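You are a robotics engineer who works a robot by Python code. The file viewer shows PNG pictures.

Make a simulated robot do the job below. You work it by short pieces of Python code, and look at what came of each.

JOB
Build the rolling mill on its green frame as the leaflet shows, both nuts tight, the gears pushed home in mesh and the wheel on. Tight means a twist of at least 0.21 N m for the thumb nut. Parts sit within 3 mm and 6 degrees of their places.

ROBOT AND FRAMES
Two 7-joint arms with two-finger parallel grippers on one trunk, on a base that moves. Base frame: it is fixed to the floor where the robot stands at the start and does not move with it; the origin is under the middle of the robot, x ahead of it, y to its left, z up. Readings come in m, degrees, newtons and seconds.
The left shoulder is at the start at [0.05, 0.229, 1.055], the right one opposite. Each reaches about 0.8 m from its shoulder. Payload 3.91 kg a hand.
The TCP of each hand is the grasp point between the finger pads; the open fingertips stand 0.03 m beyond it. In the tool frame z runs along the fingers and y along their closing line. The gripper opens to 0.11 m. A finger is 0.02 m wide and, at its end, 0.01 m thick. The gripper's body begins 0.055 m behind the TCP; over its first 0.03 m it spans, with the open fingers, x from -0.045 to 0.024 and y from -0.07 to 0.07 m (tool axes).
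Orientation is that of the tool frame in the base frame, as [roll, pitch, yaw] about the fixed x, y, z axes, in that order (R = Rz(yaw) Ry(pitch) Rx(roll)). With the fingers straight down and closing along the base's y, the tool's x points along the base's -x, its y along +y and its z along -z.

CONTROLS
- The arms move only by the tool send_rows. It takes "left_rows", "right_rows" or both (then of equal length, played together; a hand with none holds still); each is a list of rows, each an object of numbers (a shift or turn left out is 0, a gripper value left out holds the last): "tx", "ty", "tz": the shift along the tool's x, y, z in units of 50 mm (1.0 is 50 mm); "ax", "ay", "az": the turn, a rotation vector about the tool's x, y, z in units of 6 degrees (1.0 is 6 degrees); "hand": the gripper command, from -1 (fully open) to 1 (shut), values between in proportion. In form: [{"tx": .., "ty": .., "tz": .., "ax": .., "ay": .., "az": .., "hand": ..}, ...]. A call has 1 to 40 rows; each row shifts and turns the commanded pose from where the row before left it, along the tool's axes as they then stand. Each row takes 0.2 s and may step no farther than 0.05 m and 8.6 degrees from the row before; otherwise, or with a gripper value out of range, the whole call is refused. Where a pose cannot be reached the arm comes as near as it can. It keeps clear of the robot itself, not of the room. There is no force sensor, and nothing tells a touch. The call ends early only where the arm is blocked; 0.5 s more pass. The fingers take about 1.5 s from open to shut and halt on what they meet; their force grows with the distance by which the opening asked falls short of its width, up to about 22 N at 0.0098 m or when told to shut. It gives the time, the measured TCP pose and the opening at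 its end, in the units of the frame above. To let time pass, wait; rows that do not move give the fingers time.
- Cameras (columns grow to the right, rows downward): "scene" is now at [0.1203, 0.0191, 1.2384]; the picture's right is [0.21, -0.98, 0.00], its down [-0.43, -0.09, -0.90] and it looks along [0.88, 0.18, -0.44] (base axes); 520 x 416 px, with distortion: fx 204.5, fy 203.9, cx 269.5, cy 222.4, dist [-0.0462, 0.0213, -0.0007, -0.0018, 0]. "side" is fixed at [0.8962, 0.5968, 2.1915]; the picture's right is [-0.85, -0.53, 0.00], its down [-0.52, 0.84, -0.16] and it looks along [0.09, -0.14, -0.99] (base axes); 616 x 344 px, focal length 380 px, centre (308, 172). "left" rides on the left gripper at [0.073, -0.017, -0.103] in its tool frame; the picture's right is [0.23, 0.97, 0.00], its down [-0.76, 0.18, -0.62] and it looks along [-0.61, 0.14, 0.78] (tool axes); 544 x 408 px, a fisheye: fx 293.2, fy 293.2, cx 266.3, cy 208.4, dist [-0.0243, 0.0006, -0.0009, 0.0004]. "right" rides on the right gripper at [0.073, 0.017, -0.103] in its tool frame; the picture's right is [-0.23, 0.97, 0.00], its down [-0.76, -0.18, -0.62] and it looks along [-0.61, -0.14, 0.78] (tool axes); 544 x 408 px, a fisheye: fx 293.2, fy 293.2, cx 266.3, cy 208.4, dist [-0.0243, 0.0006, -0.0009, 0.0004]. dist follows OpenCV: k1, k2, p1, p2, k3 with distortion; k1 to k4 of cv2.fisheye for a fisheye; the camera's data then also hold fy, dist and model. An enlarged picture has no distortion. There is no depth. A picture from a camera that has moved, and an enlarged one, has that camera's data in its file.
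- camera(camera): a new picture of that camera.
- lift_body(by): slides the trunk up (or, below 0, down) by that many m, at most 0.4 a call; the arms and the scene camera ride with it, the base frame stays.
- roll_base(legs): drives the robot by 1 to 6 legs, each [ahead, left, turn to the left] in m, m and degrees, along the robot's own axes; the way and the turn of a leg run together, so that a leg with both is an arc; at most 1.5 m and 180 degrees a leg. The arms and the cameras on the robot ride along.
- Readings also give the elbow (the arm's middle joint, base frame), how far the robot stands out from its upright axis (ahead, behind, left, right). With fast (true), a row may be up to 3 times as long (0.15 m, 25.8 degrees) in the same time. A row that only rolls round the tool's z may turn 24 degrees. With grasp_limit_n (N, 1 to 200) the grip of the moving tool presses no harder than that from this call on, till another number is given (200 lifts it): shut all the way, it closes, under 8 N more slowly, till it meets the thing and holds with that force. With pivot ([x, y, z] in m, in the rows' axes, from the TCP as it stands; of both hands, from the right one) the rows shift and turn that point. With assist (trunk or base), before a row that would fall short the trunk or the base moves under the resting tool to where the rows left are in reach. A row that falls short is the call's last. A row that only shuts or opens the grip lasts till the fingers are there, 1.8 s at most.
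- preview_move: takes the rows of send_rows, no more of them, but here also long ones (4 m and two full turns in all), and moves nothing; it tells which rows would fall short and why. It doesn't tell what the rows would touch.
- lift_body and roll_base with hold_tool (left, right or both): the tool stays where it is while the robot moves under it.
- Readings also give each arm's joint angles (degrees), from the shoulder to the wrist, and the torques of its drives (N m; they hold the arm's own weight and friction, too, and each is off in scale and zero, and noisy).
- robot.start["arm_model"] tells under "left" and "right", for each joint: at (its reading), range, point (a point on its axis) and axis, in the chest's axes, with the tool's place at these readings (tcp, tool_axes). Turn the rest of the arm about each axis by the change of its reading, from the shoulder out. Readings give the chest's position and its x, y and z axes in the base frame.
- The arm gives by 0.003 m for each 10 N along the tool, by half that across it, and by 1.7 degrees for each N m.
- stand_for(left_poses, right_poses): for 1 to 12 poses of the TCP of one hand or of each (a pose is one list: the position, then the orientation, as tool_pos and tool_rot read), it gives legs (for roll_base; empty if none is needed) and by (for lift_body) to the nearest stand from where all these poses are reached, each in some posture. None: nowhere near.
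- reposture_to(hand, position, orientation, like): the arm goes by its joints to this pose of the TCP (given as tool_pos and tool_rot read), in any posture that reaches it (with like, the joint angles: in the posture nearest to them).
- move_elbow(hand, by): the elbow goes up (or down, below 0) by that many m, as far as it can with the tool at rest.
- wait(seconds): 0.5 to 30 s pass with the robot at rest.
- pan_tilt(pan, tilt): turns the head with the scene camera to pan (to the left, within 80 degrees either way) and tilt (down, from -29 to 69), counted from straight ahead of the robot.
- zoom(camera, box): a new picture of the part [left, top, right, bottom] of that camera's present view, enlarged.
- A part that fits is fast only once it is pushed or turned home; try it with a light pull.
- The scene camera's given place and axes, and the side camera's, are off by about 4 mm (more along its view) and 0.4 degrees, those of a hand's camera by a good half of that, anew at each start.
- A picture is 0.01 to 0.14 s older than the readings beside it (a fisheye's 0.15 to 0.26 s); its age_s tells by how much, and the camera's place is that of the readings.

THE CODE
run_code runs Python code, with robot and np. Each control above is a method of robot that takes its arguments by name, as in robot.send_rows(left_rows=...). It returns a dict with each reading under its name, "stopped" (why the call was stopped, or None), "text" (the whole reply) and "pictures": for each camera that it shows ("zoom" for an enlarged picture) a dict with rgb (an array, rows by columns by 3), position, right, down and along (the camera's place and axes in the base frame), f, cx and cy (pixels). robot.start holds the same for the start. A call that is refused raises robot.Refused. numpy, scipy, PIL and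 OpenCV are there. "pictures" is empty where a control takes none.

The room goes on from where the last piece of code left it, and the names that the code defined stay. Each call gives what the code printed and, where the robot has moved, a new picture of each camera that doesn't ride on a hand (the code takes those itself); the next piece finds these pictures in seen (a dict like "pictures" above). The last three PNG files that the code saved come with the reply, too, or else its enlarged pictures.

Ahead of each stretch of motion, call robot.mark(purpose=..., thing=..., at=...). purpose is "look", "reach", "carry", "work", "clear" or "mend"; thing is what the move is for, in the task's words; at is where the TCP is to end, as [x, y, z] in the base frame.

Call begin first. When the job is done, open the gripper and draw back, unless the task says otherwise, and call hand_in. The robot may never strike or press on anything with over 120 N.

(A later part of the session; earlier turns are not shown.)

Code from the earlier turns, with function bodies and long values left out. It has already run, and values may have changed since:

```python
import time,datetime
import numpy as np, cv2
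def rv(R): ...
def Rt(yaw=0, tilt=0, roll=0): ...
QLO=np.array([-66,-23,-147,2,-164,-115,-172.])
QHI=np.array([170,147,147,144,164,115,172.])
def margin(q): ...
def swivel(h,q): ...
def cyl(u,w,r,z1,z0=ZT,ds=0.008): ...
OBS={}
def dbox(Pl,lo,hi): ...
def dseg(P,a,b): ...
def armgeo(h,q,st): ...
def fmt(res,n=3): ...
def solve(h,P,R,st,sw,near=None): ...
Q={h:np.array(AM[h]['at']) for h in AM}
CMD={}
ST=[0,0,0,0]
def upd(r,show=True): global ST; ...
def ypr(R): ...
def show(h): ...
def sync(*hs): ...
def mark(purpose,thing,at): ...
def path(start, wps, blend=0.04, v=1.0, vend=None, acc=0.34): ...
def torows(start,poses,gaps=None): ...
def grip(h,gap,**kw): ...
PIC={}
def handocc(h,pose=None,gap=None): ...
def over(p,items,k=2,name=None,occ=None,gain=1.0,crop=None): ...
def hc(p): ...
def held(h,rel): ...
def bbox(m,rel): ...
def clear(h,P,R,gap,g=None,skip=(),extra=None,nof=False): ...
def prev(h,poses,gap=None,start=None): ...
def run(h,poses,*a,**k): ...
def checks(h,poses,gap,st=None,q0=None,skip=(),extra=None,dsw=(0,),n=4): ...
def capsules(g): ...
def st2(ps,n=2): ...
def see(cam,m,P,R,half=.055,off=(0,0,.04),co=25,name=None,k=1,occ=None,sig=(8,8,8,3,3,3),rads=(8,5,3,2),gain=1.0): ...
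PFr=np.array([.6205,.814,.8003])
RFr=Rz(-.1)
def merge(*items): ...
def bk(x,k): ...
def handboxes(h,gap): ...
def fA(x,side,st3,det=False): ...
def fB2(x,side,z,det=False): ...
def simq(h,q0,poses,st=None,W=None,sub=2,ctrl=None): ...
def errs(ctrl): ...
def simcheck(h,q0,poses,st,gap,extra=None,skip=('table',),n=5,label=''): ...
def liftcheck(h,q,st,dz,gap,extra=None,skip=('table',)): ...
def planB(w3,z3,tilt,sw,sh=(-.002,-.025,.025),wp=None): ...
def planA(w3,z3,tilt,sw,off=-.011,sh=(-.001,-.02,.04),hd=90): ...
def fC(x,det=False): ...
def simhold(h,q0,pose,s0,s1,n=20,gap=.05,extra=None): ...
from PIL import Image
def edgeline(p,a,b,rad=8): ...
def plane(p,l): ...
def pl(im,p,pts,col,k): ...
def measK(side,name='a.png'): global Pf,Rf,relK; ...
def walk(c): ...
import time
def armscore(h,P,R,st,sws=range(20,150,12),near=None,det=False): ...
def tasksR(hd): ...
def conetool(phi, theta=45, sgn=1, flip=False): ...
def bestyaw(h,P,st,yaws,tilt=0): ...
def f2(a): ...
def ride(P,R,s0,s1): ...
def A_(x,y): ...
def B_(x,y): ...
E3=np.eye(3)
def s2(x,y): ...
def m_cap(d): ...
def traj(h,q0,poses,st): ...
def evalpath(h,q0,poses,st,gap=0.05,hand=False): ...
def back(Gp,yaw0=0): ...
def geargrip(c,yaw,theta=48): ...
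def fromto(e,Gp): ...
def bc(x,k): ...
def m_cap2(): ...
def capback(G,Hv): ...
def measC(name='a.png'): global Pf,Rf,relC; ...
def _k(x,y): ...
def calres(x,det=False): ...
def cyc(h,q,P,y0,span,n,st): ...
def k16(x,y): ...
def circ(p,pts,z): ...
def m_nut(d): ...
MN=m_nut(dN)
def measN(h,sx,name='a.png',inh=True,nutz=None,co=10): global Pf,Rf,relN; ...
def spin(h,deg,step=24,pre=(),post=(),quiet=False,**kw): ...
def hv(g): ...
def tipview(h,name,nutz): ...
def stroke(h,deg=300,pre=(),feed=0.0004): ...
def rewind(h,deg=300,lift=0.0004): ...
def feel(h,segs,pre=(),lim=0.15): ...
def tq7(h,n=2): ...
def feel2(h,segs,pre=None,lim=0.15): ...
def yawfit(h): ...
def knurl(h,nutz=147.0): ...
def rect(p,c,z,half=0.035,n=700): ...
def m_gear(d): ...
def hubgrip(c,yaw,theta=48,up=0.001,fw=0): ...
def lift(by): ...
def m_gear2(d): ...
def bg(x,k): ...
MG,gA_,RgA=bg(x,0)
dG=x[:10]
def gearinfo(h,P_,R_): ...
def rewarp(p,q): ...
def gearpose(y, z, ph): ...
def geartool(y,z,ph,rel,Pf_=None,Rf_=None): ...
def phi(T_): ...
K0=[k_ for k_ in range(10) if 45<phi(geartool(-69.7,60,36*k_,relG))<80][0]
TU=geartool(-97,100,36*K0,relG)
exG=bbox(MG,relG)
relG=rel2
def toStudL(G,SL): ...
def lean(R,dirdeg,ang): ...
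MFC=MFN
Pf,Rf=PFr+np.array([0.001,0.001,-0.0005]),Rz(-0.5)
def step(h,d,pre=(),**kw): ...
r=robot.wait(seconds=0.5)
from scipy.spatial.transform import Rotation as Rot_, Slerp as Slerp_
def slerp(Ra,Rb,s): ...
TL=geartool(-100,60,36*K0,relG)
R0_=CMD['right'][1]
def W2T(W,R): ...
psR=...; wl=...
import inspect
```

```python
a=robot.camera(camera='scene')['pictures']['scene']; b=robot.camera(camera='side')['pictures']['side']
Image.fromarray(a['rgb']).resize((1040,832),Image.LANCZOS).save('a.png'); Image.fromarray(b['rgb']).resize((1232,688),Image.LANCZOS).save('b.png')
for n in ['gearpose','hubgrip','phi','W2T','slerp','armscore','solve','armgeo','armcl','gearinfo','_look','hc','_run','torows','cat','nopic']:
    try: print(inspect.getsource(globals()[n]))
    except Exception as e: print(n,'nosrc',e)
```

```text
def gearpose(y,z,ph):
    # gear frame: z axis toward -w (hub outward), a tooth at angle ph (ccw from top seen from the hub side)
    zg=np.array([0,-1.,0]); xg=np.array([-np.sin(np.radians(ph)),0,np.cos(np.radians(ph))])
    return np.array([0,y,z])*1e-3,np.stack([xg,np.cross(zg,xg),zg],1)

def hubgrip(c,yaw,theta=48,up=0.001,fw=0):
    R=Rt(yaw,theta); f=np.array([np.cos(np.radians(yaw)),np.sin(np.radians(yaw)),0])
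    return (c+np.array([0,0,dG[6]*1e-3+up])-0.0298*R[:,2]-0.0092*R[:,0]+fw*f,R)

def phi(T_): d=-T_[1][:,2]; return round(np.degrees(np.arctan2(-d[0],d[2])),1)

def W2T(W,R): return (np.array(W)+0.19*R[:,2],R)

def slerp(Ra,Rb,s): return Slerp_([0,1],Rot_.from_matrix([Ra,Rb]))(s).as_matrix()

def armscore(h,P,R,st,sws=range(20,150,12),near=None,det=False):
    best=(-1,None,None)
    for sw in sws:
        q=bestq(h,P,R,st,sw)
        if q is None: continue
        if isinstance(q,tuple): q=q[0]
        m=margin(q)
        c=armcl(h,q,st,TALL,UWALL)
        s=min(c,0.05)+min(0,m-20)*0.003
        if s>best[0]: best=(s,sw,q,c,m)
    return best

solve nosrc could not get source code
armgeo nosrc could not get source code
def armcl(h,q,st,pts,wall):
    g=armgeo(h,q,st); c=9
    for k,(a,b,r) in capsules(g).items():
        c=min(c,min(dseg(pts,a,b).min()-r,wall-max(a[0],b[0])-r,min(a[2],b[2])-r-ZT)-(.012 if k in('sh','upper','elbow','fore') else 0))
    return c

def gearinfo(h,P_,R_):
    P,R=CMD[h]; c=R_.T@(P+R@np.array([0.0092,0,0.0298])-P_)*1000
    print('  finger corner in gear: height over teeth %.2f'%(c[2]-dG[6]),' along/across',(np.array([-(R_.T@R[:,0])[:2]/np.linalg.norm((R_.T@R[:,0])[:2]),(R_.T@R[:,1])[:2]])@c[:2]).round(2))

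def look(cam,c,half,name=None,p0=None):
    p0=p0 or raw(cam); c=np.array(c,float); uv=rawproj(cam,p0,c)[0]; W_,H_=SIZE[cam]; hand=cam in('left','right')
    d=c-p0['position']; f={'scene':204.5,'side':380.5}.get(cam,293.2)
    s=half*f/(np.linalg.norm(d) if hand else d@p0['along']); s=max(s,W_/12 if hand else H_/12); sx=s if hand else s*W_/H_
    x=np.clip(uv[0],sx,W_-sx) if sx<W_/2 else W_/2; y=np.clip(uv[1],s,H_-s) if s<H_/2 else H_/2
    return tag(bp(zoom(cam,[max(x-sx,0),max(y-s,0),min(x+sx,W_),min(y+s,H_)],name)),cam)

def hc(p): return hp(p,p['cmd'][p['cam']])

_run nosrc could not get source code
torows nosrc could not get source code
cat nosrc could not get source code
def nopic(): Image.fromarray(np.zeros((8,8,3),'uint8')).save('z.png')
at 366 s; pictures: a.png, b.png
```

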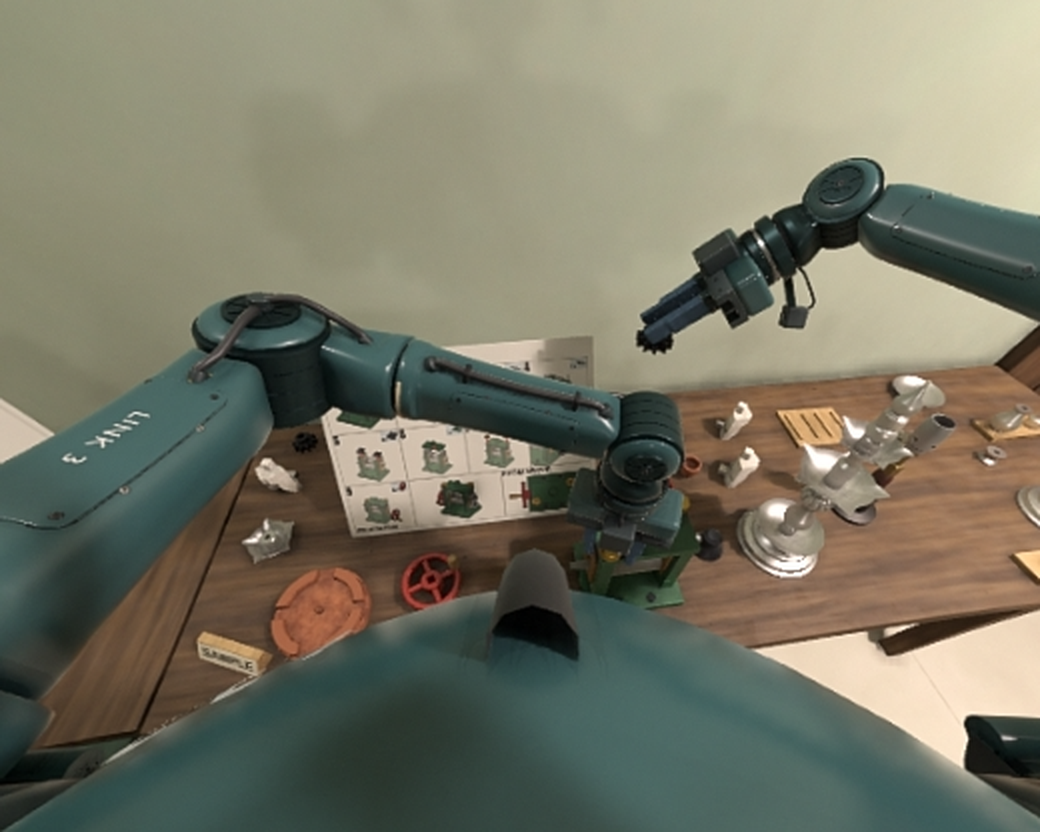

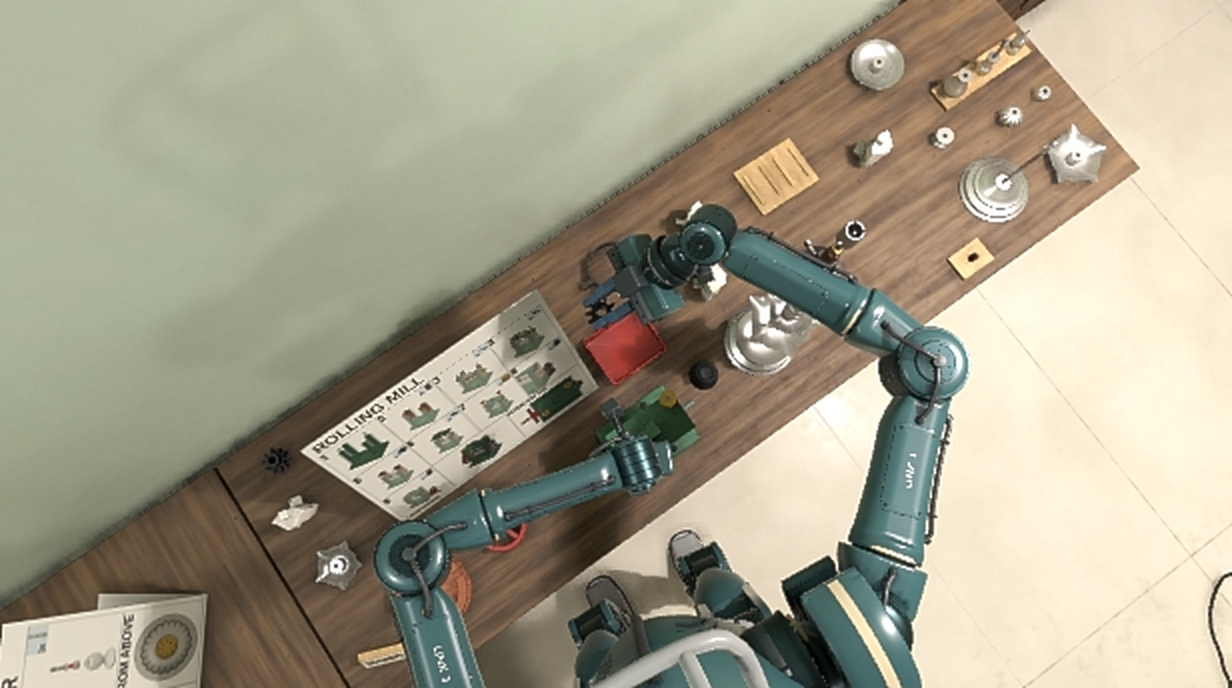

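```python
exG=bbox(MG,relG)
def pathcl(h,ps,gap,q0=None,st=None,extra=None,skip=(),ntail=0):
    st=st or ST; qs=simq(h,Q[h] if q0 is None else q0,ps,st)
    err=max(np.linalg.norm(armgeo(h,q,st)['P']-p[0]) for q,p in zip(qs,ps)); mg=min(margin(q) for q in qs)
    cs=[clear(h,P,R,gap,armgeo(h,q,st),skip,extra)[0] for q,(P,R) in zip(qs[:len(qs)-ntail],ps)]
    i=int(np.argmin([c[0] for c in cs])); return cs[i],i,mg,err,qs
R0_=CMD['right'][1]; TL=geartool(-101,60,36*K0,relG,np.array([0.623,0.816,0.800]),RFr); print(TL[0])
def swing(x):
    w1=(np.array(x[0:3]),slerp(R0_,TL[1],np.clip(x[3],0,1))); w2=(np.array(x[4:7]),slerp(R0_,TL[1],np.clip(x[7],0,1))); w3=(TL[0]+np.array([-0.022,-0.004,0.022]),TL[1])
    return path(CMD['right'],[w1,w2,w3],blend=0.05)
t0=time.time()
for x in ([0.62,0.76,1.15,0.55,0.56,0.68,1.0,0.95],[0.62,0.74,1.13,0.6,0.57,0.68,1.02,1],[0.60,0.72,1.13,0.5,0.56,0.67,0.98,0.9]):
    ps=swing(x); c,i,mg,err,qs=pathcl('right',ps,0.0236,extra=exG); print(len(ps),c,i,mg,err,np.round(qs[-1]),time.time()-t0)
print(QLO,QHI)
```

```text
[0.6116 0.6719 0.8671]
21 (np.float64(0.006331662114541378), 'part', 'rollsin') 18 0.26521936162197335 0.12127603136298674 [ 105.  109. -144.  119.  159.  -30.    0.] 1.338364839553833
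22 (np.float64(0.007192169978732843), 'part', 'rollsin') 19 1.3193064232210077 0.12153017444214413 [ 105.  109. -144.  119.  158.  -30.    0.] 2.6262385845184326
20 (np.float64(0.008129967465939442), 'part', 'rollsin') 17 1.0243280014468894 0.13121248161706892 [ 100.  110. -139.  120.  158.  -31.    1.] 3.8372983932495117
[ -66.  -23. -147.    2. -164. -115. -172.] [170. 147. 147. 144. 164. 115. 172.]
at 366 s; pictures: none, as the robot has not moved
```

```python
print(wl)
for sw in range(-20,150,10):
    q=solve('right',TL[0],TL[1],ST,sw)
    if q is None: print(sw,None); continue
    g=armgeo('right',q,ST); print(sw,np.round(q),'m%.0f'%margin(q),'E',g['E'].round(3),fmt(clear('right',TL[0],TL[1],.0236,g,('rollsin',),exG),3))
print('S',g['S'])
qs=simq('right',Q['right'],psR)
for q,p_ in zip(qs,psR): print(np.round(q),p_[0].round(3),(p_[0]-.19*p_[1][:,2]).round(3),round(swivel('right',q)))
```

```text
[((0.66, 0.69, 1.27), 0.15), ((0.52, 0.64, 1.15), 0.55), ((0.465, 0.55, 1.0), 0.95)]
-20 [-173. -167. -122.   93.   52. -107.   10.] m-144 E [0.356 0.813 0.979] part/bell 8, mot/lamp 20, part/frame 27
-10 [-179. -172. -130.   93.   60. -101.   14.] m-149 E [0.324 0.796 0.973] part/bell 8, mot/lamp 20, part/frame 27
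0 [ 176. -177. -138.   93.   67.  -94.   17.] m-154 E [0.295 0.775 0.971] part/bell 8, mot/lamp 20, part/frame 27
10 [ 172.  178. -145.   93.   74.  -87.   19.] m-31 E [0.27  0.75  0.973] part/bell 8, mot/lamp 20, part/frame 27
20 [ 168.  172. -152.   93.   81.  -80.   21.] m-25 E [0.247 0.722 0.979] part/bell 8, mot/lamp 20, part/frame 27
30 [-15.  15.  22.  93.  87. -73.  22.] m38 E [0.23  0.692 0.989] part/bell 8, mot/lamp 20, part/frame 27
40 [-18.  21.  16.  93.  94. -65.  22.] m44 E [0.218 0.66  1.003] part/bell 8, mot/lamp 20, part/frame 27
50 [-19.  28.   9.  93. 102. -58.  21.] m47 E [0.211 0.629 1.019] part/bell 8, mot/lamp 20, part/frame 27
60 [-20.  35.   3.  93. 110. -51.  18.] m46 E [0.209 0.598 1.038] part/bell 8, mot/lamp 20, part/frame 27
70 [-20.  43.  -4.  93. 119. -44.  14.] m45 E [0.214 0.57  1.06 ] part/bell 8, mot/lamp 20, part/frame 27
80 [-19.  50. -12.  93. 131. -38.   8.] m33 E [0.224 0.543 1.082] part/bell 8, mot/lamp 20, part/frame 27
90 [-15.  56. -22.  93. 145. -33.  -2.] m19 E [0.239 0.52  1.105] part/bell 8, mot/lamp 20, part/frame 27
100 [ -8.  63. -35.  93. 163. -30. -14.] m1 E [0.259 0.501 1.129] part/bell 8, mot/lamp 20, part/frame 27
110 [   3.   68.  -53.   93. -177.  -29.  -29.] m-13 E [0.284 0.487 1.151] part/bell 8, mot/lamp 20, part/frame 27
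120 [  22.   71.  -77.   93. -158.  -31.  -44.] m6 E [0.311 0.478 1.173] part/bell 8, mot/lamp 20, part/frame 27
130 [  44.   71. -105.   93. -141.  -34.  -55.] m23 E [0.342 0.474 1.192] part/bell 8, mot/lamp 20, part/frame 27
140 [  62.   68. -129.   93. -128.  -40.  -64.] m18 E [0.374 0.476 1.208] part/bell 8, mot/lamp 20, part/frame 27
S [0.3005 0.7686 1.2818]
[ 92.  49. -92.  83. 133. -63. -63.] [0.79  0.778 1.157] [0.765 0.639 1.283] 91
[ 92.  52. -93.  90. 133. -59. -57.] [0.771 0.79  1.158] [0.745 0.648 1.281] 92
[ 92.  55. -94.  99. 133. -54. -49.] [0.742 0.809 1.158] [0.714 0.663 1.277] 92
[ 93.  58. -96. 107. 132. -48. -40.] [0.713 0.825 1.157] [0.683 0.676 1.271] 93
[ 93.  61. -97. 113. 131. -43. -34.] [0.69  0.834 1.153] [0.658 0.681 1.261] 94
[ 92.  64. -99. 117. 131. -39. -29.] [0.674 0.834 1.145] [0.638 0.679 1.248] 94
[  90.   67. -100.  120.  132.  -36.  -27.] [0.662 0.829 1.135] [0.623 0.672 1.233] 95
[  88.   70. -101.  122.  133.  -33.  -25.] [0.651 0.824 1.125] [0.606 0.665 1.219] 96
[  87.   73. -102.  125.  135.  -30.  -23.] [0.639 0.819 1.115] [0.59  0.659 1.204] 97
[  84.   76. -103.  127.  137.  -28.  -22.] [0.627 0.814 1.105] [0.573 0.653 1.19 ] 98
[  82.   79. -104.  129.  139.  -25.  -22.] [0.616 0.809 1.096] [0.556 0.648 1.177] 99
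[  79.   81. -105.  130.  143.  -22.  -23.] [0.604 0.804 1.085] [0.539 0.643 1.163] 101
[  75.   83. -105.  130.  149.  -21.  -27.] [0.596 0.796 1.073] [0.525 0.637 1.148] 103
[  70.   85. -104.  129.  157.  -20.  -33.] [0.592 0.785 1.058] [0.514 0.627 1.13 ] 105
[ 35.  86. -71. 127. 160. -21. -34.] [0.59  0.772 1.042] [0.506 0.616 1.112] 106
[ -0.  84. -38. 125. 160. -22. -31.] [0.589 0.758 1.025] [0.499 0.605 1.093] 105
[-16.  80. -23. 122. 158. -23. -27.] [0.588 0.744 1.007] [0.492 0.594 1.075] 104
[-21.  78. -20. 119. 160. -24. -26.] [0.587 0.73  0.99 ] [0.486 0.584 1.057] 104
[-25.  76. -17. 116. 160. -26. -23.] [0.586 0.716 0.973] [0.479 0.574 1.04 ] 104
[-27.  73. -15. 113. 159. -27. -19.] [0.585 0.702 0.956] [0.473 0.564 1.024] 103
[-28.  69. -14. 109. 157. -28. -14.] [0.585 0.688 0.937] [0.469 0.555 1.006] 102
[-25.  65. -17. 103. 154. -30.  -9.] [0.589 0.675 0.91 ] [0.469 0.546 0.981] 99
[-21.  62. -19.  99. 151. -32.  -6.] [0.595 0.669 0.889] [0.473 0.543 0.961] 96
[-20.  60. -19.  97. 149. -32.  -4.] [0.597 0.667 0.882] [0.474 0.541 0.955] 95
at 366 s; pictures: none, as the robot has not moved
```

```python
near=np.vstack([OBS[k] for k in ('lamp','frame','cap','nutA','nutB','bell','rollsin','bushes','blockR','torch')])[::2]
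nearT=np.vstack([OBS[k][::4] for k in ('lamp','torch')]+[OBS['cap'][::6]])
def fastcl(h,P,R,gap,q,st,ex,pts=near,ptsA=nearT):
    Pl=(pts-P)@R; Pl=Pl[np.linalg.norm(Pl,axis=1)<0.22]; c=0.06
    if len(Pl):
        for k,(lo,hi) in handboxes(h,gap).items(): c=min(c,dbox(Pl,lo,hi).min())
        if ex:
            lo,hi,rel=ex['part']; c=min(c,dbox((Pl-rel[0])@rel[1],lo,hi).min())
    g=armgeo(h,q,st)
    for k,(a,b,r) in capsules(g).items():
        if k!='sh': c=min(c,dseg(ptsA,a,b).min()-r-0.012)
    return c,np.linalg.norm(g['P']-P)
PRE=(TL[0]+np.array([-0.02,-0.006,0.02]),TL[1])
def swing2(x):
    w=[W2T(x[4*i:4*i+3],slerp(R0_,TL[1],np.clip(x[4*i+3],0,1))) for i in range(3)]
    return w+[PRE]
def dense(start,w,n=4):
    out=[];a=start
    for b in w:
        for t in np.arange(1,n+1)/n: out.append((a[0]+(b[0]-a[0])*t,slerp(a[1],b[1],t)))
        a=b
    return out
def cost(x,det=False,q0=None):
    ps=dense(CMD['right'],swing2(x),3); qs=simq('right',Q['right'] if q0 is None else q0,ps,ST,sub=1)
    ce=np.array([fastcl('right',P,R,.0236,q,ST,exG) for q,(P,R) in zip(qs,ps)])
    c=ce[:-1,0].min(); e=ce[:,1].max(); mg=min(margin(q) for q in qs); q2=qs[:,1].max()
    L=sum(np.linalg.norm(a[0]-b[0]) for a,b in zip([CMD['right']]+ps,ps))
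    J=max(0,0.03-c)*1000+e*500+max(0,12-mg)*0.7+max(0,q2-76)*0.8+L*10
    if det: print('c %.0f e %.0f m %.0f q2max %.0f L %.2f'%(c*1000,e*1000,mg,q2,L),np.round(qs[-1]),round(swivel('right',qs[-1])))
    return J
x=np.array([0.66,0.69,1.27,.15,0.52,0.64,1.15,.55,0.455,0.55,1.02,.95]); t0=time.time(); J=cost(x,True); print(J,time.time()-t0)
rng=np.random.default_rng(0); sg=np.array([.02,.02,.02,.08]*3)
while time.time()-t0<100:
    y=x+sg*rng.normal(size=12)*(rng.random(12)<.4); Jy=cost(y)
    if Jy<J: x,J=y,Jy
print(x,J); cost(x,True); xs1=x.copy()
```

```text
c 3 e 2 m 3 q2max 84 L 0.50 [-23.  61. -17.  98. 149. -32.  -4.] 96
46.1453743092724 0.1668250560760498
[0.7083 0.695  1.3661 0.133  0.5361 0.6751 1.1142 0.747  0.3605 0.3915 1.0677 0.7586] 11.563633018540909
c 33 e 4 m 12 q2max 74 L 0.92 [-27.  47.  -1.  98. 124. -42.  13.] 77
at 366 s; pictures: none, as the robot has not moved
```

```python
def cost(x,det=False,q0=None):
    ps=dense(CMD['right'],swing2(x),3); qs=simq('right',Q['right'] if q0 is None else q0,ps,ST,sub=1)
    ce=np.array([fastcl('right',P,R,.0236,q,ST,exG) for q,(P,R) in zip(qs,ps)])
    c=ce[:-1,0].min(); e=ce[:,1].max(); mg=min(margin(q) for q in qs); q2=qs[:,1].max()
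    L=sum(np.linalg.norm(a[0]-b[0]) for a,b in zip([CMD['right']]+ps,ps))
    J=max(0,0.028-c)*1000+e*500+max(0,10-mg)*0.7+max(0,q2-78)*0.8+L*30
    if det: print('c %.0f e %.0f m %.0f q2max %.0f L %.2f'%(c*1000,e*1000,mg,q2,L),np.round(qs[-1]),round(swivel('right',qs[-1])))
    return J
def opt(cost,x,sg,T,**k):
    J=cost(x,**k); t0=time.time()
    while time.time()-t0<T:
        y=x+sg*rng.normal(size=len(x))*(rng.random(len(x))<.4)*rng.choice([.4,1]); Jy=cost(y,**k)
        if Jy<J: x,J=y,Jy
    print(list(x.round(3)),J); cost(x,True,**k); return x
xs2=opt(cost,xs1,sg,90)
q70=solve('right',*CMD['right'],ST,72,Q['right']); print(q70,fastcl('right',*CMD['right'],.0236,q70,ST,exG))
xs3=opt(cost,np.array([0.66,0.69,1.28,.15,0.51,0.63,1.17,.6,0.44,0.53,1.04,.95]),sg,90,q0=q70)
```

```text
[np.float64(0.711), np.float64(0.707), np.float64(1.349), np.float64(0.116), np.float64(0.536), np.float64(0.673), np.float64(1.118), np.float64(0.998), np.float64(0.363), np.float64(0.377), np.float64(1.044), np.float64(0.773)] 27.80574966649351
c 29 e 0 m 9 q2max 74 L 0.89 [-26.  52.  -6.  98. 131. -38.   9.] 83
[ 73.9266  45.5421 -64.1786  81.1672 116.097  -74.2992 -57.0522] (np.float64(0.0451118861504444), np.float64(2.482534153247273e-16))
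[np.float64(0.724), np.float64(0.664), np.float64(1.269), np.float64(0.097), np.float64(0.491), np.float64(0.602), np.float64(1.133), np.float64(0.772), np.float64(0.4), np.float64(0.493), np.float64(1.006), np.float64(1.233)] 17.718099631558754
c 28 e 0 m 12 q2max 80 L 0.54 [-25.  55.  -9.  98. 138. -36.   5.] 88
at 366 s; pictures: none, as the robot has not moved
```

```python
gB_=np.array([0.975,1.38,0.799])
for cz in (1.28,1.22,1.18,1.12):
    st=[ST[0],ST[1],cz,ST[3]]
    for yw,th in ((0,15),(0,22),(0,30),(-25,25),(-40,35),(20,22)):
        G=hubgrip(gB_,yw,th); b=armscore('left',*G,st)
        print(cz,yw,th,(b[1],np.round(b[2]),round(b[3]*1000),round(b[4])) if b[1] is not None else None, fmt(clear('left',*G,0.05,None,('table',)),3) if cz==1.28 else '')
over(hc(PIC['gB0']),[(MG,gB_,E3)],1,'a.png'); over(hc(PIC['st4a']),[(MG,gB_,E3)],1,'b.png')
```

```text
1.28 0 15 None mot/wall 30, cam/stone4 39, wrist/leaflet 81
1.28 0 22 None cam/stone4 24, mot/wall 42, wrist/leaflet 76
1.28 0 30 (20, array([ 46.,  23.,  -3.,  29.,  26., -48., -16.]), 61, 27) cam/stone4 10, f+/wall 43, cam/star 63
1.28 -25 25 None cam/stone4 17, f+/wall 29, cam/star 74
1.28 -40 35 None body/stone4 5, f+/wall 25, cam/star 71
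1.28 20 22 None body/stone4 24, f-/wall 31, cam/leaflet 43
1.22 0 15 None 
1.22 0 22 (20, array([ 52.,  25.,  -5.,  32.,  23., -64., -12.]), 57, 30) 
1.22 0 30 (20, array([ 42.,  25.,  -0.,  46.,  24., -61., -10.]), 61, 44) 
1.22 -25 25 (20, array([ 56.,  27.,  -5.,  22.,  37., -63., -47.]), 75, 20) 
1.22 -40 35 None 
1.22 20 22 (92, array([ 67.,  36., -84.,  34.,  74., -51.,  30.]), 40, 32) 
1.18 0 15 (20, array([ 64.,  24., -10.,  21.,  23., -71., -13.]), 52, 19) 
1.18 0 22 (20, array([ 51.,  26.,  -4.,  41.,  23., -72., -10.]), 58, 39) 
1.18 0 30 (20, array([ 42.,  26.,   0.,  53.,  23., -68.,  -9.]), 61, 47) 
1.18 -25 25 (20, array([ 53.,  28.,  -3.,  34.,  35., -71., -41.]), 75, 32) 
1.18 -40 35 (20, array([ 54.,  31.,  -1.,  28.,  51., -69., -66.]), 85, 26) 
1.18 20 22 (56, array([ 57.,  35., -42.,  42.,  43., -67.,  26.]), 41, 40) 
1.12 0 15 (20, array([ 63.,  26.,  -9.,  34.,  22., -83., -10.]), 53, 32) 
1.12 0 22 (20, array([ 53.,  28.,  -4.,  49.,  23., -82.,  -8.]), 58, 33) 
1.12 0 30 (20, array([ 44.,  28.,  -0.,  60.,  24., -77.,  -6.]), 61, 38) 
1.12 -25 25 (20, array([ 54.,  30.,  -3.,  44.,  35., -81., -37.]), 75, 34) 
1.12 -40 35 (20, array([ 53.,  33.,  -0.,  40.,  49., -78., -58.]), 85, 37) 
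1.12 20 22 (104, array([  85.,   45., -103.,   50.,   85.,  -57.,   38.]), 41, 44)
at 366 s; pictures: a.png, b.png
```

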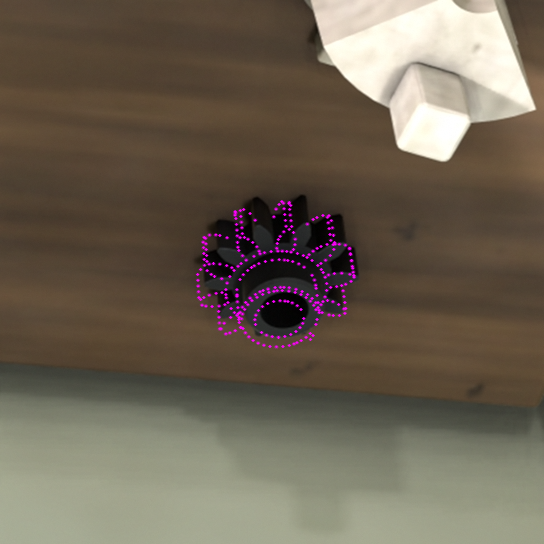

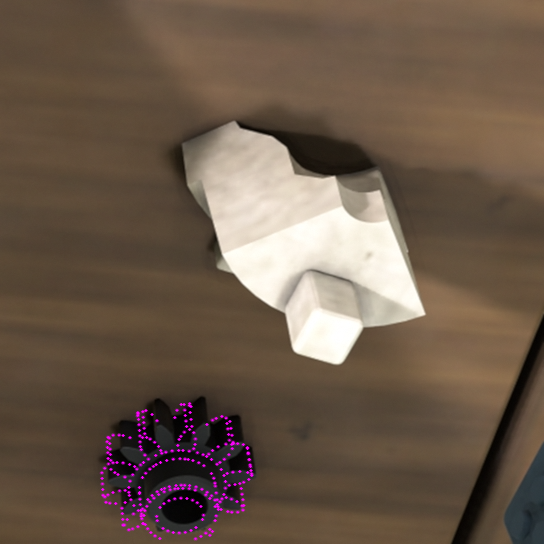

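```python
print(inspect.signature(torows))
Pl0,Rl0=CMD['left']; y0=ypr(Rl0); print(y0)
HB_=(np.array([0.85,1.38,1.05]),Rt(0,22))
wl_=[(Pl0+[0,0,0.055],Rl0),(np.array([0.58,0.98,1.07]),Rt(195,0)),(np.array([0.60,1.15,1.08]),Rt(255,3)),(np.array([0.70,1.33,1.07]),Rt(315,10)),HB_]
psL=path(CMD['left'],wl_,blend=0.03)
qLh=checks('left',psL,0.04,skip=('nutB',))
st12=[ST[0],ST[1],1.2,ST[3]]
GB=hubgrip(gB_,0,22)
ps_=path((HB_[0]-[0,0,0.0816],HB_[1]),[(GB[0]+[-0.012,0,0.06],GB[1]),GB],blend=0.03)
checks('left',ps_,0.045,st=st12,q0=qLh)
for sw in (72,66,60):
    q70=solve('right',*CMD['right'],ST,sw,Q['right']); print(sw,fastcl('right',*CMD['right'],.0236,q70,ST,exG), armgeo('right',q70,ST)['E'])
    psR=path(CMD['right'],swing2(xs3),blend=0.05); checks('right',psR,.0236,q0=q70,extra=exG,n=6); print(simq('right',q70,psR)[:,1].max())
```

```text
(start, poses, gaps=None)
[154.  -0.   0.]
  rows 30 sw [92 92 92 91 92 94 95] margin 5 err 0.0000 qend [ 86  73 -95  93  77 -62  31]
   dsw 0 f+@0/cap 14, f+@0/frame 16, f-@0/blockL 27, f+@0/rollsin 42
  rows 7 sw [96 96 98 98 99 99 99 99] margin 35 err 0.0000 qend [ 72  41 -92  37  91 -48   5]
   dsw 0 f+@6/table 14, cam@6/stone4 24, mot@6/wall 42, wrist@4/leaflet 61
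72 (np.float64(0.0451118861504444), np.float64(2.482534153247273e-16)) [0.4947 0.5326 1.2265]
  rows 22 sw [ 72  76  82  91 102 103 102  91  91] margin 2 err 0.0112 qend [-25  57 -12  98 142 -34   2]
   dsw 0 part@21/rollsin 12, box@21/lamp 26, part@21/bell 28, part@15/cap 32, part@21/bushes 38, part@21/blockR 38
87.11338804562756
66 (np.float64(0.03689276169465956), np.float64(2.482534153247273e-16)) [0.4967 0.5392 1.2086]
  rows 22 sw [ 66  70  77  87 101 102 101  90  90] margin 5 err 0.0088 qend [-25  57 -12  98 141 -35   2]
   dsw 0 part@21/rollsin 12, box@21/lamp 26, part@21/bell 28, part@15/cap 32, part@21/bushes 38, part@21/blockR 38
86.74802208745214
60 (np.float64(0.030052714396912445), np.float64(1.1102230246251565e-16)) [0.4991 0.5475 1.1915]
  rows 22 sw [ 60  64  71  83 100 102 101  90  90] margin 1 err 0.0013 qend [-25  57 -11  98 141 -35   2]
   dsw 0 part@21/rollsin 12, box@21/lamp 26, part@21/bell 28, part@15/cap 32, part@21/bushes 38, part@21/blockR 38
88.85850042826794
at 366 s; pictures: none, as the robot has not moved
```

```python
wl_=[(Pl0+[0,0,0.055],Rl0),(np.array([0.65,1.0,1.065]),Rt(195,0)),(np.array([0.715,1.16,1.075]),Rt(255,3)),(np.array([0.775,1.31,1.07]),Rt(315,10)),HB_]
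psL=path(CMD['left'],wl_,blend=0.03)
qLh=checks('left',psL,0.04,skip=('nutB',))
for Wm,fr_ in (((0.54,0.64,1.22),0.85),((0.54,0.64,1.22),1.0),((0.56,0.66,1.22),0.7)):
    w1=[W2T((0.68,0.675,1.275),slerp(R0_,TL[1],0.25)),W2T(Wm,slerp(R0_,TL[1],fr_))]
    ps1=path(CMD['right'],w1,blend=0.05); q1=checks('right',ps1,.0236,extra=exG,n=4); qs=simq('right',Q['right'],ps1); print('  q2max',qs[:,1].max(), ps1[-1][0])
    for sw in (80,65,50):
        q70=solve('right',*ps1[-1],ST,sw,q1)
        ps2=path(ps1[-1],[W2T((0.455,0.565,1.06),TL[1]),PRE],blend=0.05); print(sw,np.round(q70)); checks('right',ps2,.0236,q0=q70,extra=exG,n=4); print('  q2max',simq('right',q70,ps2)[:,1].max())
```

```text
rows 30 sw [92 93 92 92 92 94 95] margin 22 err 0.0000 qend [ 85  73 -94  93  77 -62  31]
   dsw 0 f+@0/cap 14, f+@0/frame 16, f-@0/blockL 27, f+@0/rollsin 42
  rows 18 sw [91 92 94 95 97 98 98] margin 11 err 0.0000 qend [ 103   84 -118  133  126  -13   46]
   dsw 0 wrist@11/lamp 74, part@0/leaflet 96, part@17/cap 137, part@17/nutA 151
  q2max 84.31628028457015 [0.6487 0.7805 1.1526]
80 [-171.  105.  163.  133.  102.  -29.   65.]
  rows 10 sw [ 81 101 102 104 103 101  99  95  92  91  91] margin 3 err 0.1371 qend [-24  57 -12  98 143 -34   1]
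   dsw 0 part@7/rollsin 5, part@5/cap 12, part@5/blockR 19, part@5/frame 20
  q2max 94.01394836272108
65 [-178.  118.  176.  133.   94.  -42.   68.]
  rows 10 sw [ 81 101 102 104 102 101  99  95  92  91  91] margin 3 err 0.1684 qend [-24  57 -12  98 142 -34   1]
   dsw 0 part@7/rollsin 5, part@5/cap 12, part@5/blockR 19, part@5/frame 20
  q2max 94.048039686436
50 [-178.  131. -178.  133.   88.  -56.   69.]
  rows 10 sw [-85 -95 -97 -96 -96 -81 -81 -79 -88 -91 -91] margin 0 err 0.6728 qend [ -50  105 -147  128  150  -98  158]
   dsw 0 part@7/rollsin 5, part@5/cap 12, part@5/blockR 19, part@5/frame 20
  q2max 132.06430424341679
  rows 20 sw [ 91  92  94  95  97  99 100 100] margin 11 err 0.0000 qend [ 119   83 -134  133  100   -9   92]
   dsw 0 wrist@12/lamp 69, part@0/leaflet 96, part@19/cap 139, part@19/nutA 144
  q2max 83.0527105675846 [0.663  0.7654 1.1477]
80 [-171.  105.  163.  133.   88.  -28.   96.]
  rows 10 sw [ 75 102 102 104 104 102  99  95  92  91  91] margin 5 err 0.1566 qend [-24  57 -12  98 143 -34   1]
   dsw 0 part@7/rollsin 6, part@5/cap 13, part@5/blockR 18, part@5/frame 20
  q2max 94.58084349590165
65 [-178.  118.  176.  133.   84.  -42.   94.]
  rows 10 sw [67 78 80 78 76 74 72 70 69 68 68] margin 9 err 0.1859 qend [-26  40   4  98 115 -48  18]
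   dsw 0 part@7/rollsin 6, part@5/cap 13, part@5/blockR 18, part@5/frame 20
  q2max 76.2218822823054
50 [-178.  131. -178.  133.   80.  -55.   92.]
  rows 10 sw [-85 -91 -89 -80 -85 -81 -87 -90 -92 -93 -93] margin 0 err 0.7132 qend [ -46  108 -147  119  144 -101  152]
   dsw 0 part@7/rollsin 6, part@5/cap 13, part@5/blockR 18, part@5/frame 20
  q2max 127.41205877059622
  rows 15 sw [91 92 93 94 95 97 98 98 98] margin 13 err 0.0000 qend [  99   78 -114  131  134  -15   22]
   dsw 0 wrist@10/lamp 86, part@0/leaflet 96, part@14/cap 137, part@14/nutB 152
  q2max 77.74967210050008 [0.6509 0.8123 1.1519]
80 [ 31.  73. -40. 131. 106. -30.  45.]
  rows 11 sw [ 81  85  92 100 100 100  99  97  93  91  90  90] margin 12 err 0.0001 qend [-25  57 -12  98 141 -35   2]
   dsw 0 part@8/rollsin 6, part@6/cap 13, part@6/blockR 14, part@6/frame 17
  q2max 86.2239919157103
65 [ 15.  61. -18. 131.  97. -43.  49.]
  rows 11 sw [66 69 74 78 79 80 80 78 76 74 73 73] margin 12 err 0.0000 qend [-27  44   1  98 120 -44  15]
   dsw 0 part@8/rollsin 6, part@6/cap 13, part@6/blockR 14, part@6/frame 17
  q2max 66.98060206446443
50 [-170.  132.  173.  131.   90.  -57.   50.]
  rows 11 sw [ 82 105 104 103  99 102 101  98  95  92  91  91] margin 0 err 0.1390 qend [-24  57 -12  98 142 -34   1]
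   dsw 0 part@8/rollsin 6, part@6/cap 13, part@6/blockR 14, part@6/frame 17
  q2max 102.13573459796149
at 366 s; pictures: none, as the robot has not moved
```

```python
def cost2(x,det=False,q0=None):
    ps=path(CMD['right'],swing2(x),blend=0.05); qs=simq('right',Q['right'] if q0 is None else q0,ps,ST)
    ce=np.array([fastcl('right',P,R,.0236,q,ST,exG) for q,(P,R) in list(zip(qs,ps))[:-2]])
    c=ce[:-1,0].min(); e=ce[:,1].max(); mg=min(margin(q) for q in qs); q2=qs[:,1].max()
    L=sum(np.linalg.norm(a[0]-b[0]) for a,b in zip([CMD['right']]+ps,ps))
    J=max(0,0.026-c)*1000+e*500+max(0,10-mg)*0.7+max(0,q2-76)*0.8+L*25
    if det: print('c %.0f e %.0f m %.0f q2max %.0f L %.2f rows %d'%(c*1000,e*1000,mg,q2,L,len(ps)),np.round(qs[-1]),round(swivel('right',qs[-1])))
    return J
q66=solve('right',*CMD['right'],ST,66,Q['right'])
xs4=opt(cost2,np.array([0.68,0.69,1.285,.05,0.53,0.64,1.19,.45,0.42,0.52,1.04,.95]),sg,150,q0=q66)
cost2(xs2,True)
```

```text
[np.float64(0.711), np.float64(0.651), np.float64(1.298), np.float64(0.115), np.float64(0.53), np.float64(0.675), np.float64(1.154), np.float64(0.758), np.float64(0.436), np.float64(0.533), np.float64(1.059), np.float64(0.875)] 18.679740093706922
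c 26 e 0 m 10 q2max 84 L 0.50 rows 22 [-24.  58. -14.  98. 144. -34.  -0.] 92
c 24 e 2 m 8 q2max 81 L 0.82 rows 31 [-26.  52.  -6.  98. 132. -38.   9.] 83
at 366 s; pictures: none, as the robot has not moved
```

```python
for Wm,fr_ in (((0.60,0.68,1.245),0.55),((0.58,0.675,1.235),0.62),((0.62,0.685,1.255),0.5)):
    w1=[W2T((0.69,0.67,1.275),slerp(R0_,TL[1],0.25)),W2T(Wm,slerp(R0_,TL[1],fr_))]
    ps1=path(CMD['right'],w1,blend=0.05); q1=checks('right',ps1,.0236,extra=exG,n=4); qs=simq('right',Q['right'],ps1); print('  q2max',qs[:,1].max(), ps1[-1][0])
    for sw in (68,58):
        q70=solve('right',*ps1[-1],ST,sw,np.array([30,60,-30,125,100,-45,20.]))
        ps2=path(ps1[-1],[W2T((0.50,0.615,1.16),slerp(R0_,TL[1],.8)),W2T((0.435,0.535,1.055),slerp(R0_,TL[1],.95)),PRE],blend=0.05); print(sw,np.round(q70)); checks('right',ps2,.0236,q0=q70,extra=exG,n=6); print('  q2max',simq('right',q70,ps2)[:,1].max())
```

```text
rows 13 sw [91 92 93 94 95 97 97 97] margin 18 err 0.0000 qend [  99   69 -108  126  135  -21    9]
   dsw 0 fore@0/lamp 87, part@0/leaflet 95, part@10/cap 155, part@2/strut 163
  q2max 69.264783456781 [0.6718 0.8394 1.1706]
68 [ 39.  61. -38. 126. 102. -45.  32.]
  rows 13 sw [ 69  77  95 102 101  96  91  91] margin 1 err 0.0034 qend [-24  58 -13  98 143 -34   1]
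   dsw 0 part@10/rollsin 11, box@10/lamp 24, part@12/bell 28, part@8/cap 31, part@9/blockR 37, part@8/frame 37
  q2max 86.16021105857074
58 [ 30.  53. -26. 126.  97. -54.  34.]
  rows 13 sw [59 66 79 81 82 78 75 75] margin 11 err 0.0000 qend [-27  46   0  98 122 -43  14]
   dsw 0 part@10/rollsin 11, box@10/lamp 24, part@12/bell 28, part@8/cap 31, part@9/blockR 37, part@8/frame 37
  q2max 71.0977674169984
  rows 14 sw [91 92 93 94 95 97 98 98] margin 15 err 0.0000 qend [ 100   73 -112  129  134  -17   17]
   dsw 0 fore@0/lamp 87, part@0/leaflet 96, part@10/cap 150, part@13/nutB 162
  q2max 72.61173722580276 [0.6607 0.8317 1.1642]
68 [ 30.  62. -32. 129.  99. -42.  42.]
  rows 12 sw [ 69  80 102  96  95  90  89] margin 10 err 0.0086 qend [-25  56 -10  98 139 -35   4]
   dsw 0 part@9/rollsin 11, box@9/lamp 23, part@11/bell 28, part@7/cap 32, part@8/blockR 37, part@7/frame 37
  q2max 86.99980083571842
58 [ 23.  54. -21. 129.  94. -51.  43.]
  rows 12 sw [59 67 75 76 76 71 71] margin 11 err 0.0000 qend [-26  42   3  98 117 -46  17]
   dsw 0 part@9/rollsin 11, box@9/lamp 23, part@11/bell 28, part@7/cap 32, part@8/blockR 37, part@7/frame 37
  q2max 65.43244637369902
  rows 12 sw [91 92 93 94 95 97 97] margin 22 err 0.0000 qend [  98   66 -105  122  136  -25    4]
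   dsw 0 fore@0/lamp 87, part@0/leaflet 96, part@9/cap 163, part@2/strut 163
  q2max 65.88583469568792 [0.6855 0.8456 1.1774]
68 [ 46.  58. -43. 122. 105. -47.  26.]
  rows 14 sw [ 69  75  89 106 102  99  92  91] margin 6 err 0.0559 qend [-25  57 -12  98 142 -34   2]
   dsw 0 part@11/rollsin 11, box@11/lamp 23, part@13/bell 28, part@9/cap 32, part@10/blockR 37, part@9/frame 37
  q2max 92.76740736698873
58 [ 37.  52. -31. 122.  99. -56.  28.]
  rows 14 sw [59 64 78 89 87 86 81 81] margin 12 err 0.0001 qend [-26  50  -4  98 128 -40  11]
   dsw 0 part@11/rollsin 11, box@11/lamp 23, part@13/bell 28, part@9/cap 32, part@10/blockR 37, part@9/frame 37
  q2max 76.9281297964559
at 366 s; pictures: none, as the robot has not moved
```

```python
def run2(psl,psr,gl=None,gr=None,dl=0,dr=0):
    rl=[{'tx':0.0}]*dl+torows(CMD['left'],psl,gl); rr=[{'tx':0.0}]*dr+torows(CMD['right'],psr,gr); n=max(len(rl),len(rr))
    rl+=[{'tx':0.0}]*(n-len(rl)); rr+=[{'tx':0.0}]*(n-len(rr))
    r=robot.send_rows(left_rows=rl,right_rows=rr); upd(r,False)
    if r['stopped']: print('STOP',r['stopped']); sync('left','right')
    else: CMD['left']=psl[-1]; CMD['right']=psr[-1]
    show('left'); show('right'); return r
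w1=[W2T((0.69,0.67,1.275),slerp(R0_,TL[1],0.25)),W2T((0.58,0.675,1.235),slerp(R0_,TL[1],0.62))]
ps1=path(CMD['right'],w1,blend=0.05)
rl=torows(CMD['left'],psL); rr=[{'tx':0.0}]*(len(psL)-len(ps1))+torows(CMD['right'],ps1)
print(rl[:2],rr[-2:])
print(robot.preview_move(left_rows=rl,right_rows=rr)['text'])
```

```text
[{'tx': 0.0, 'ty': 0.0, 'tz': -0.15486683006311627, 'ax': 0.0, 'ay': 0.0, 'az': 0.0}, {'tx': -6.728259796024497e-05, 'ty': -0.0015723508726198233, 'tz': -0.46459714174383687, 'ax': 0.0, 'ay': 0.0, 'az': -0.003739388918197457}] [{'tx': 0.09726140555385003, 'ty': 0.011981341029606653, 'tz': -0.02811951394323623, 'ax': 0.004302842701429093, 'ay': -0.1970516412668144, 'az': 0.5725750027661232}, {'tx': 0.03243529972169792, 'ty': 0.0020475563043432315, 'tz': -0.010054135947605162, 'ax': 0.0014357911471560472, 'ay': -0.06575304320781898, 'az': 0.19105930128042536}]
every row is in reach
at 366 s; pictures: scene, side
```

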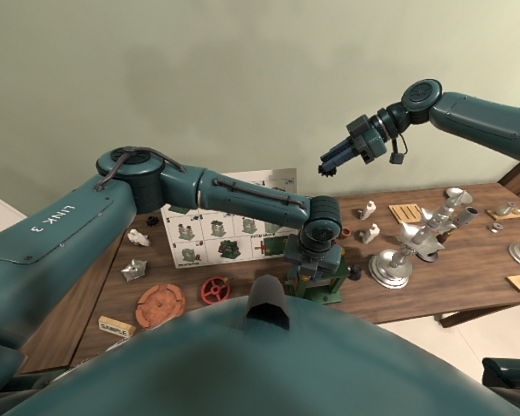

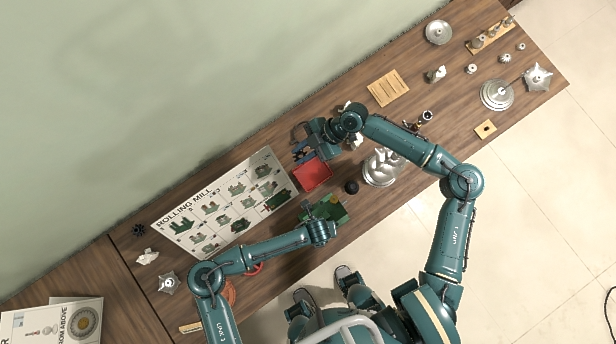

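```python
mark('clear','thumb nut',HB_[0]); r=run('left',st2(psL,1))
if not r['stopped']:
    mark('carry','gear',PRE[0]); r=run('right',ps1); print(Q['right'],swivel('right',Q['right']))
```

```text
t 372.4 stand [ 0.2817  1.0019  1.2834 -7.5   ]
left P [0.8504 1.3837 1.0485] yaw,tilt,roll [ 0.4 22.1  0.2] gap 0.0399 q [ 82.8  73.4 -91.6  92.4  76.2 -62.4  30.8] sw 95 | meas-cmd mm [ 0.4  3.7 -1.5] deg [ 0.19 -0.1   0.48]
   torq [11.05, 0.62, 6.72, -0.21, -0.12, 0.34, -0.02]
t 375.5 stand [ 0.2816  1.002   1.2836 -7.5   ]
right P [0.659  0.8313 1.1645] yaw,tilt,roll [-19.   18.4  66.8] gap 0.0236 q [  97.7   72.8 -108.7  128.9  132.7  -18.3   17.8] sw 97 | meas-cmd mm [-1.7 -0.4  0.3] deg [0.07 0.31 0.43]
   torq [9.24, -0.76, 8.14, 0.06, 0.62, 0.65, 0.02]
[  97.7   72.8 -108.7  128.9  132.7  -18.3   17.8] 97.28619683433882
at 376 s; pictures: scene, side
```

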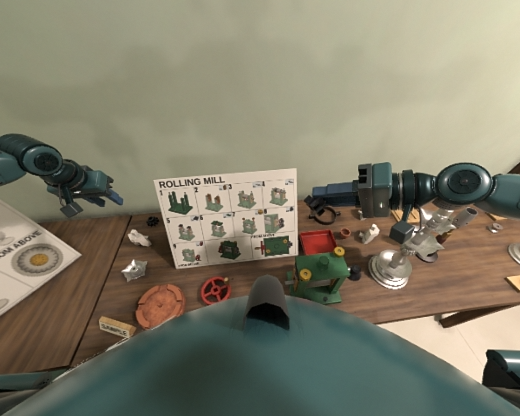

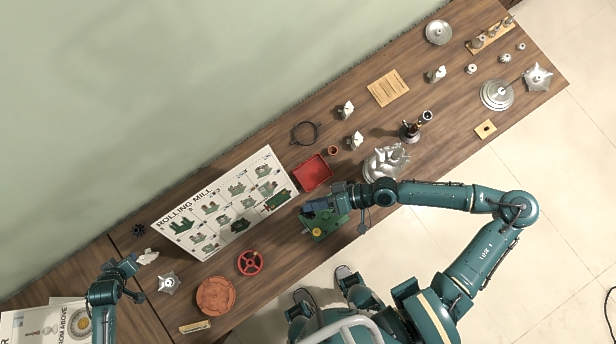

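```python
z1=robot.zoom(camera='scene',box=[168,232,254,272])['pictures']['zoom']['rgb']; z2=robot.zoom(camera='scene',box=[235,205,305,262])['pictures']['zoom']['rgb']
Image.fromarray(z1).resize((z1.shape[1]*2,z1.shape[0]*2),Image.LANCZOS).save('a.png'); Image.fromarray(z2).resize((z2.shape[1]*2,z2.shape[0]*2),Image.LANCZOS).save('b.png')
Pg,Rg=held('right',relG); P_,R_=see('right',MG,Pg,Rg,half=.045,off=(0,0,.012),co=0,name='c.png',occ=None,gain=2.0,sig=(2,2,2,2,2,3))
print((P_-Pg)*1000,np.degrees(rv(Rg.T@R_))); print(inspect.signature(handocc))
```

```text
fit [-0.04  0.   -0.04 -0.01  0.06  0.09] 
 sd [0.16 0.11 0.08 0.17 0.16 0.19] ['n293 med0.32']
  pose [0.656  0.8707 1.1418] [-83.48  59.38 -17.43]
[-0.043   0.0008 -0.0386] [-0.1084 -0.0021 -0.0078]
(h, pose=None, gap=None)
at 376 s; pictures: a.png, b.png, c.png
```

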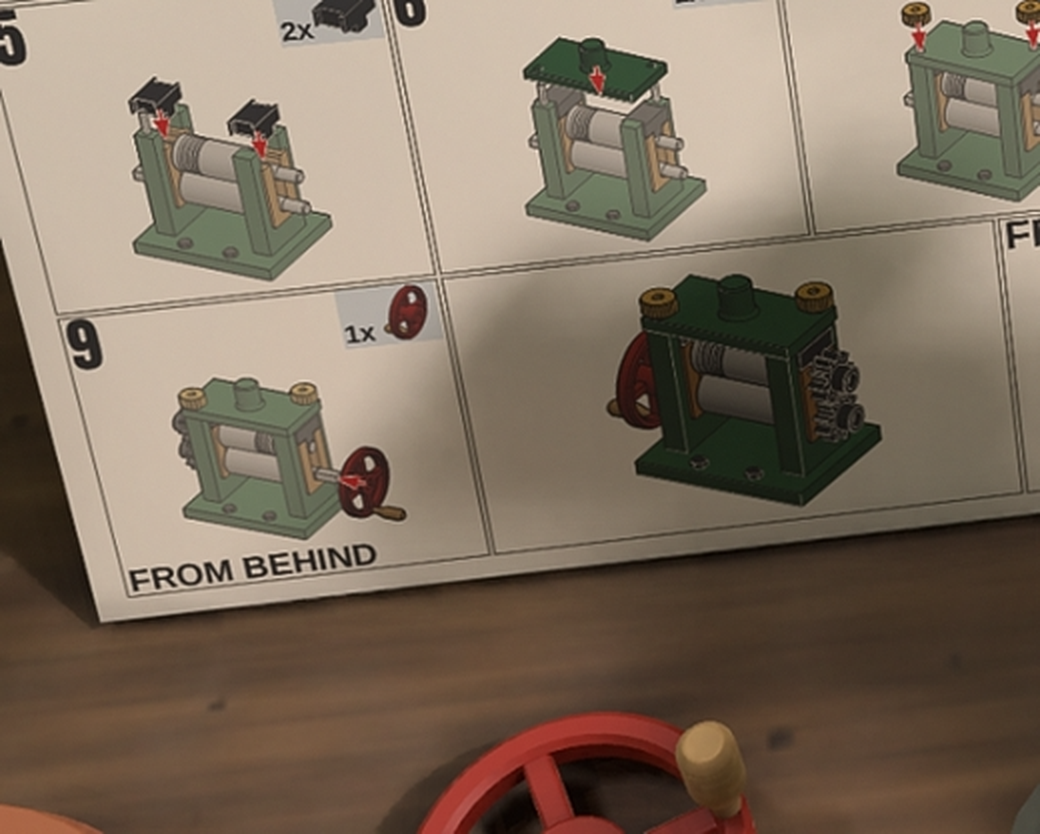

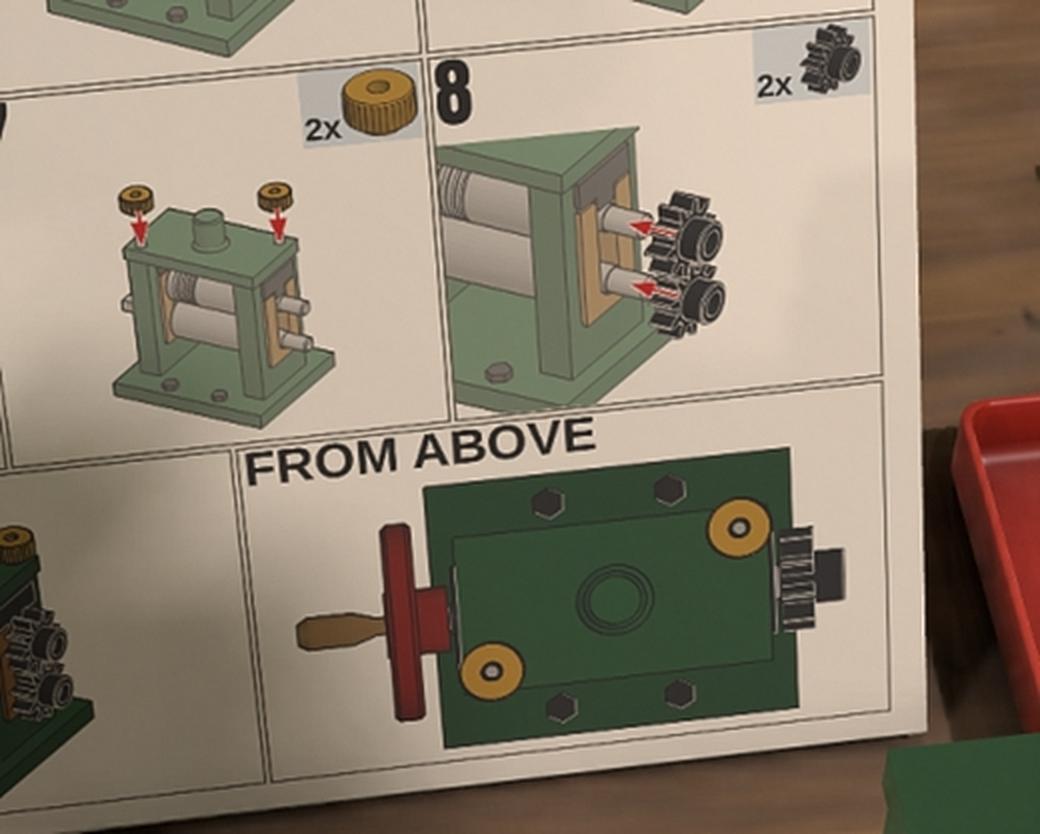

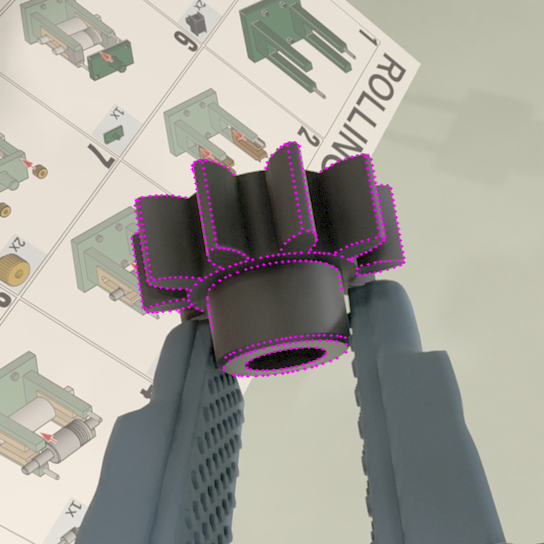

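```python
e0=armgeo('right',Q['right'],ST)['E']; q56=solve('right',*CMD['right'],ST,57,np.array([30,60,-30,125,100,-45,20.])); e1=armgeo('right',q56,ST)['E']; print(e0,e1,np.round(q56))
upd(robot.move_elbow(hand='right',by=float(e1[2]-e0[2])),False); show('right')
ps2=path(CMD['right'],[W2T((0.50,0.615,1.16),slerp(R0_,TL[1],.8)),W2T((0.432,0.535,1.055),slerp(R0_,TL[1],.95)),PRE],blend=0.05)
checks('right',ps2,.0236,extra=exG,n=8); print(prev('right',ps2))
```

```text
[0.3721 0.4661 1.292 ] [0.3566 0.5139 1.1143] [ 22.  53. -20. 129.  94. -52.  43.]
right P [0.6611 0.8313 1.1642] yaw,tilt,roll [-19.2  18.4  67. ] gap 0.0236 q [ 22.5  53.5 -19.7 128.8  94.9 -52.7  42.7] sw 57 | meas-cmd mm [ 0.3 -0.4  0. ] deg [0.25 0.24 0.29]
   torq [9.64, 5.29, 6.25, 2.52, 0.63, 1.04, 0.09]
  rows 12 sw [58 66 73 74 75 70 69] margin 11 err 0.0000 qend [-27  41   4  98 116 -47  17]
   dsw 0 part@9/rollsin 11, box@9/lamp 24, part@11/bell 28, part@7/cap 32, part@8/blockR 37, part@9/bushes 37, part@7/frame 38, part@8/nutA 48
every row is in reach
at 378 s; pictures: scene, side
```

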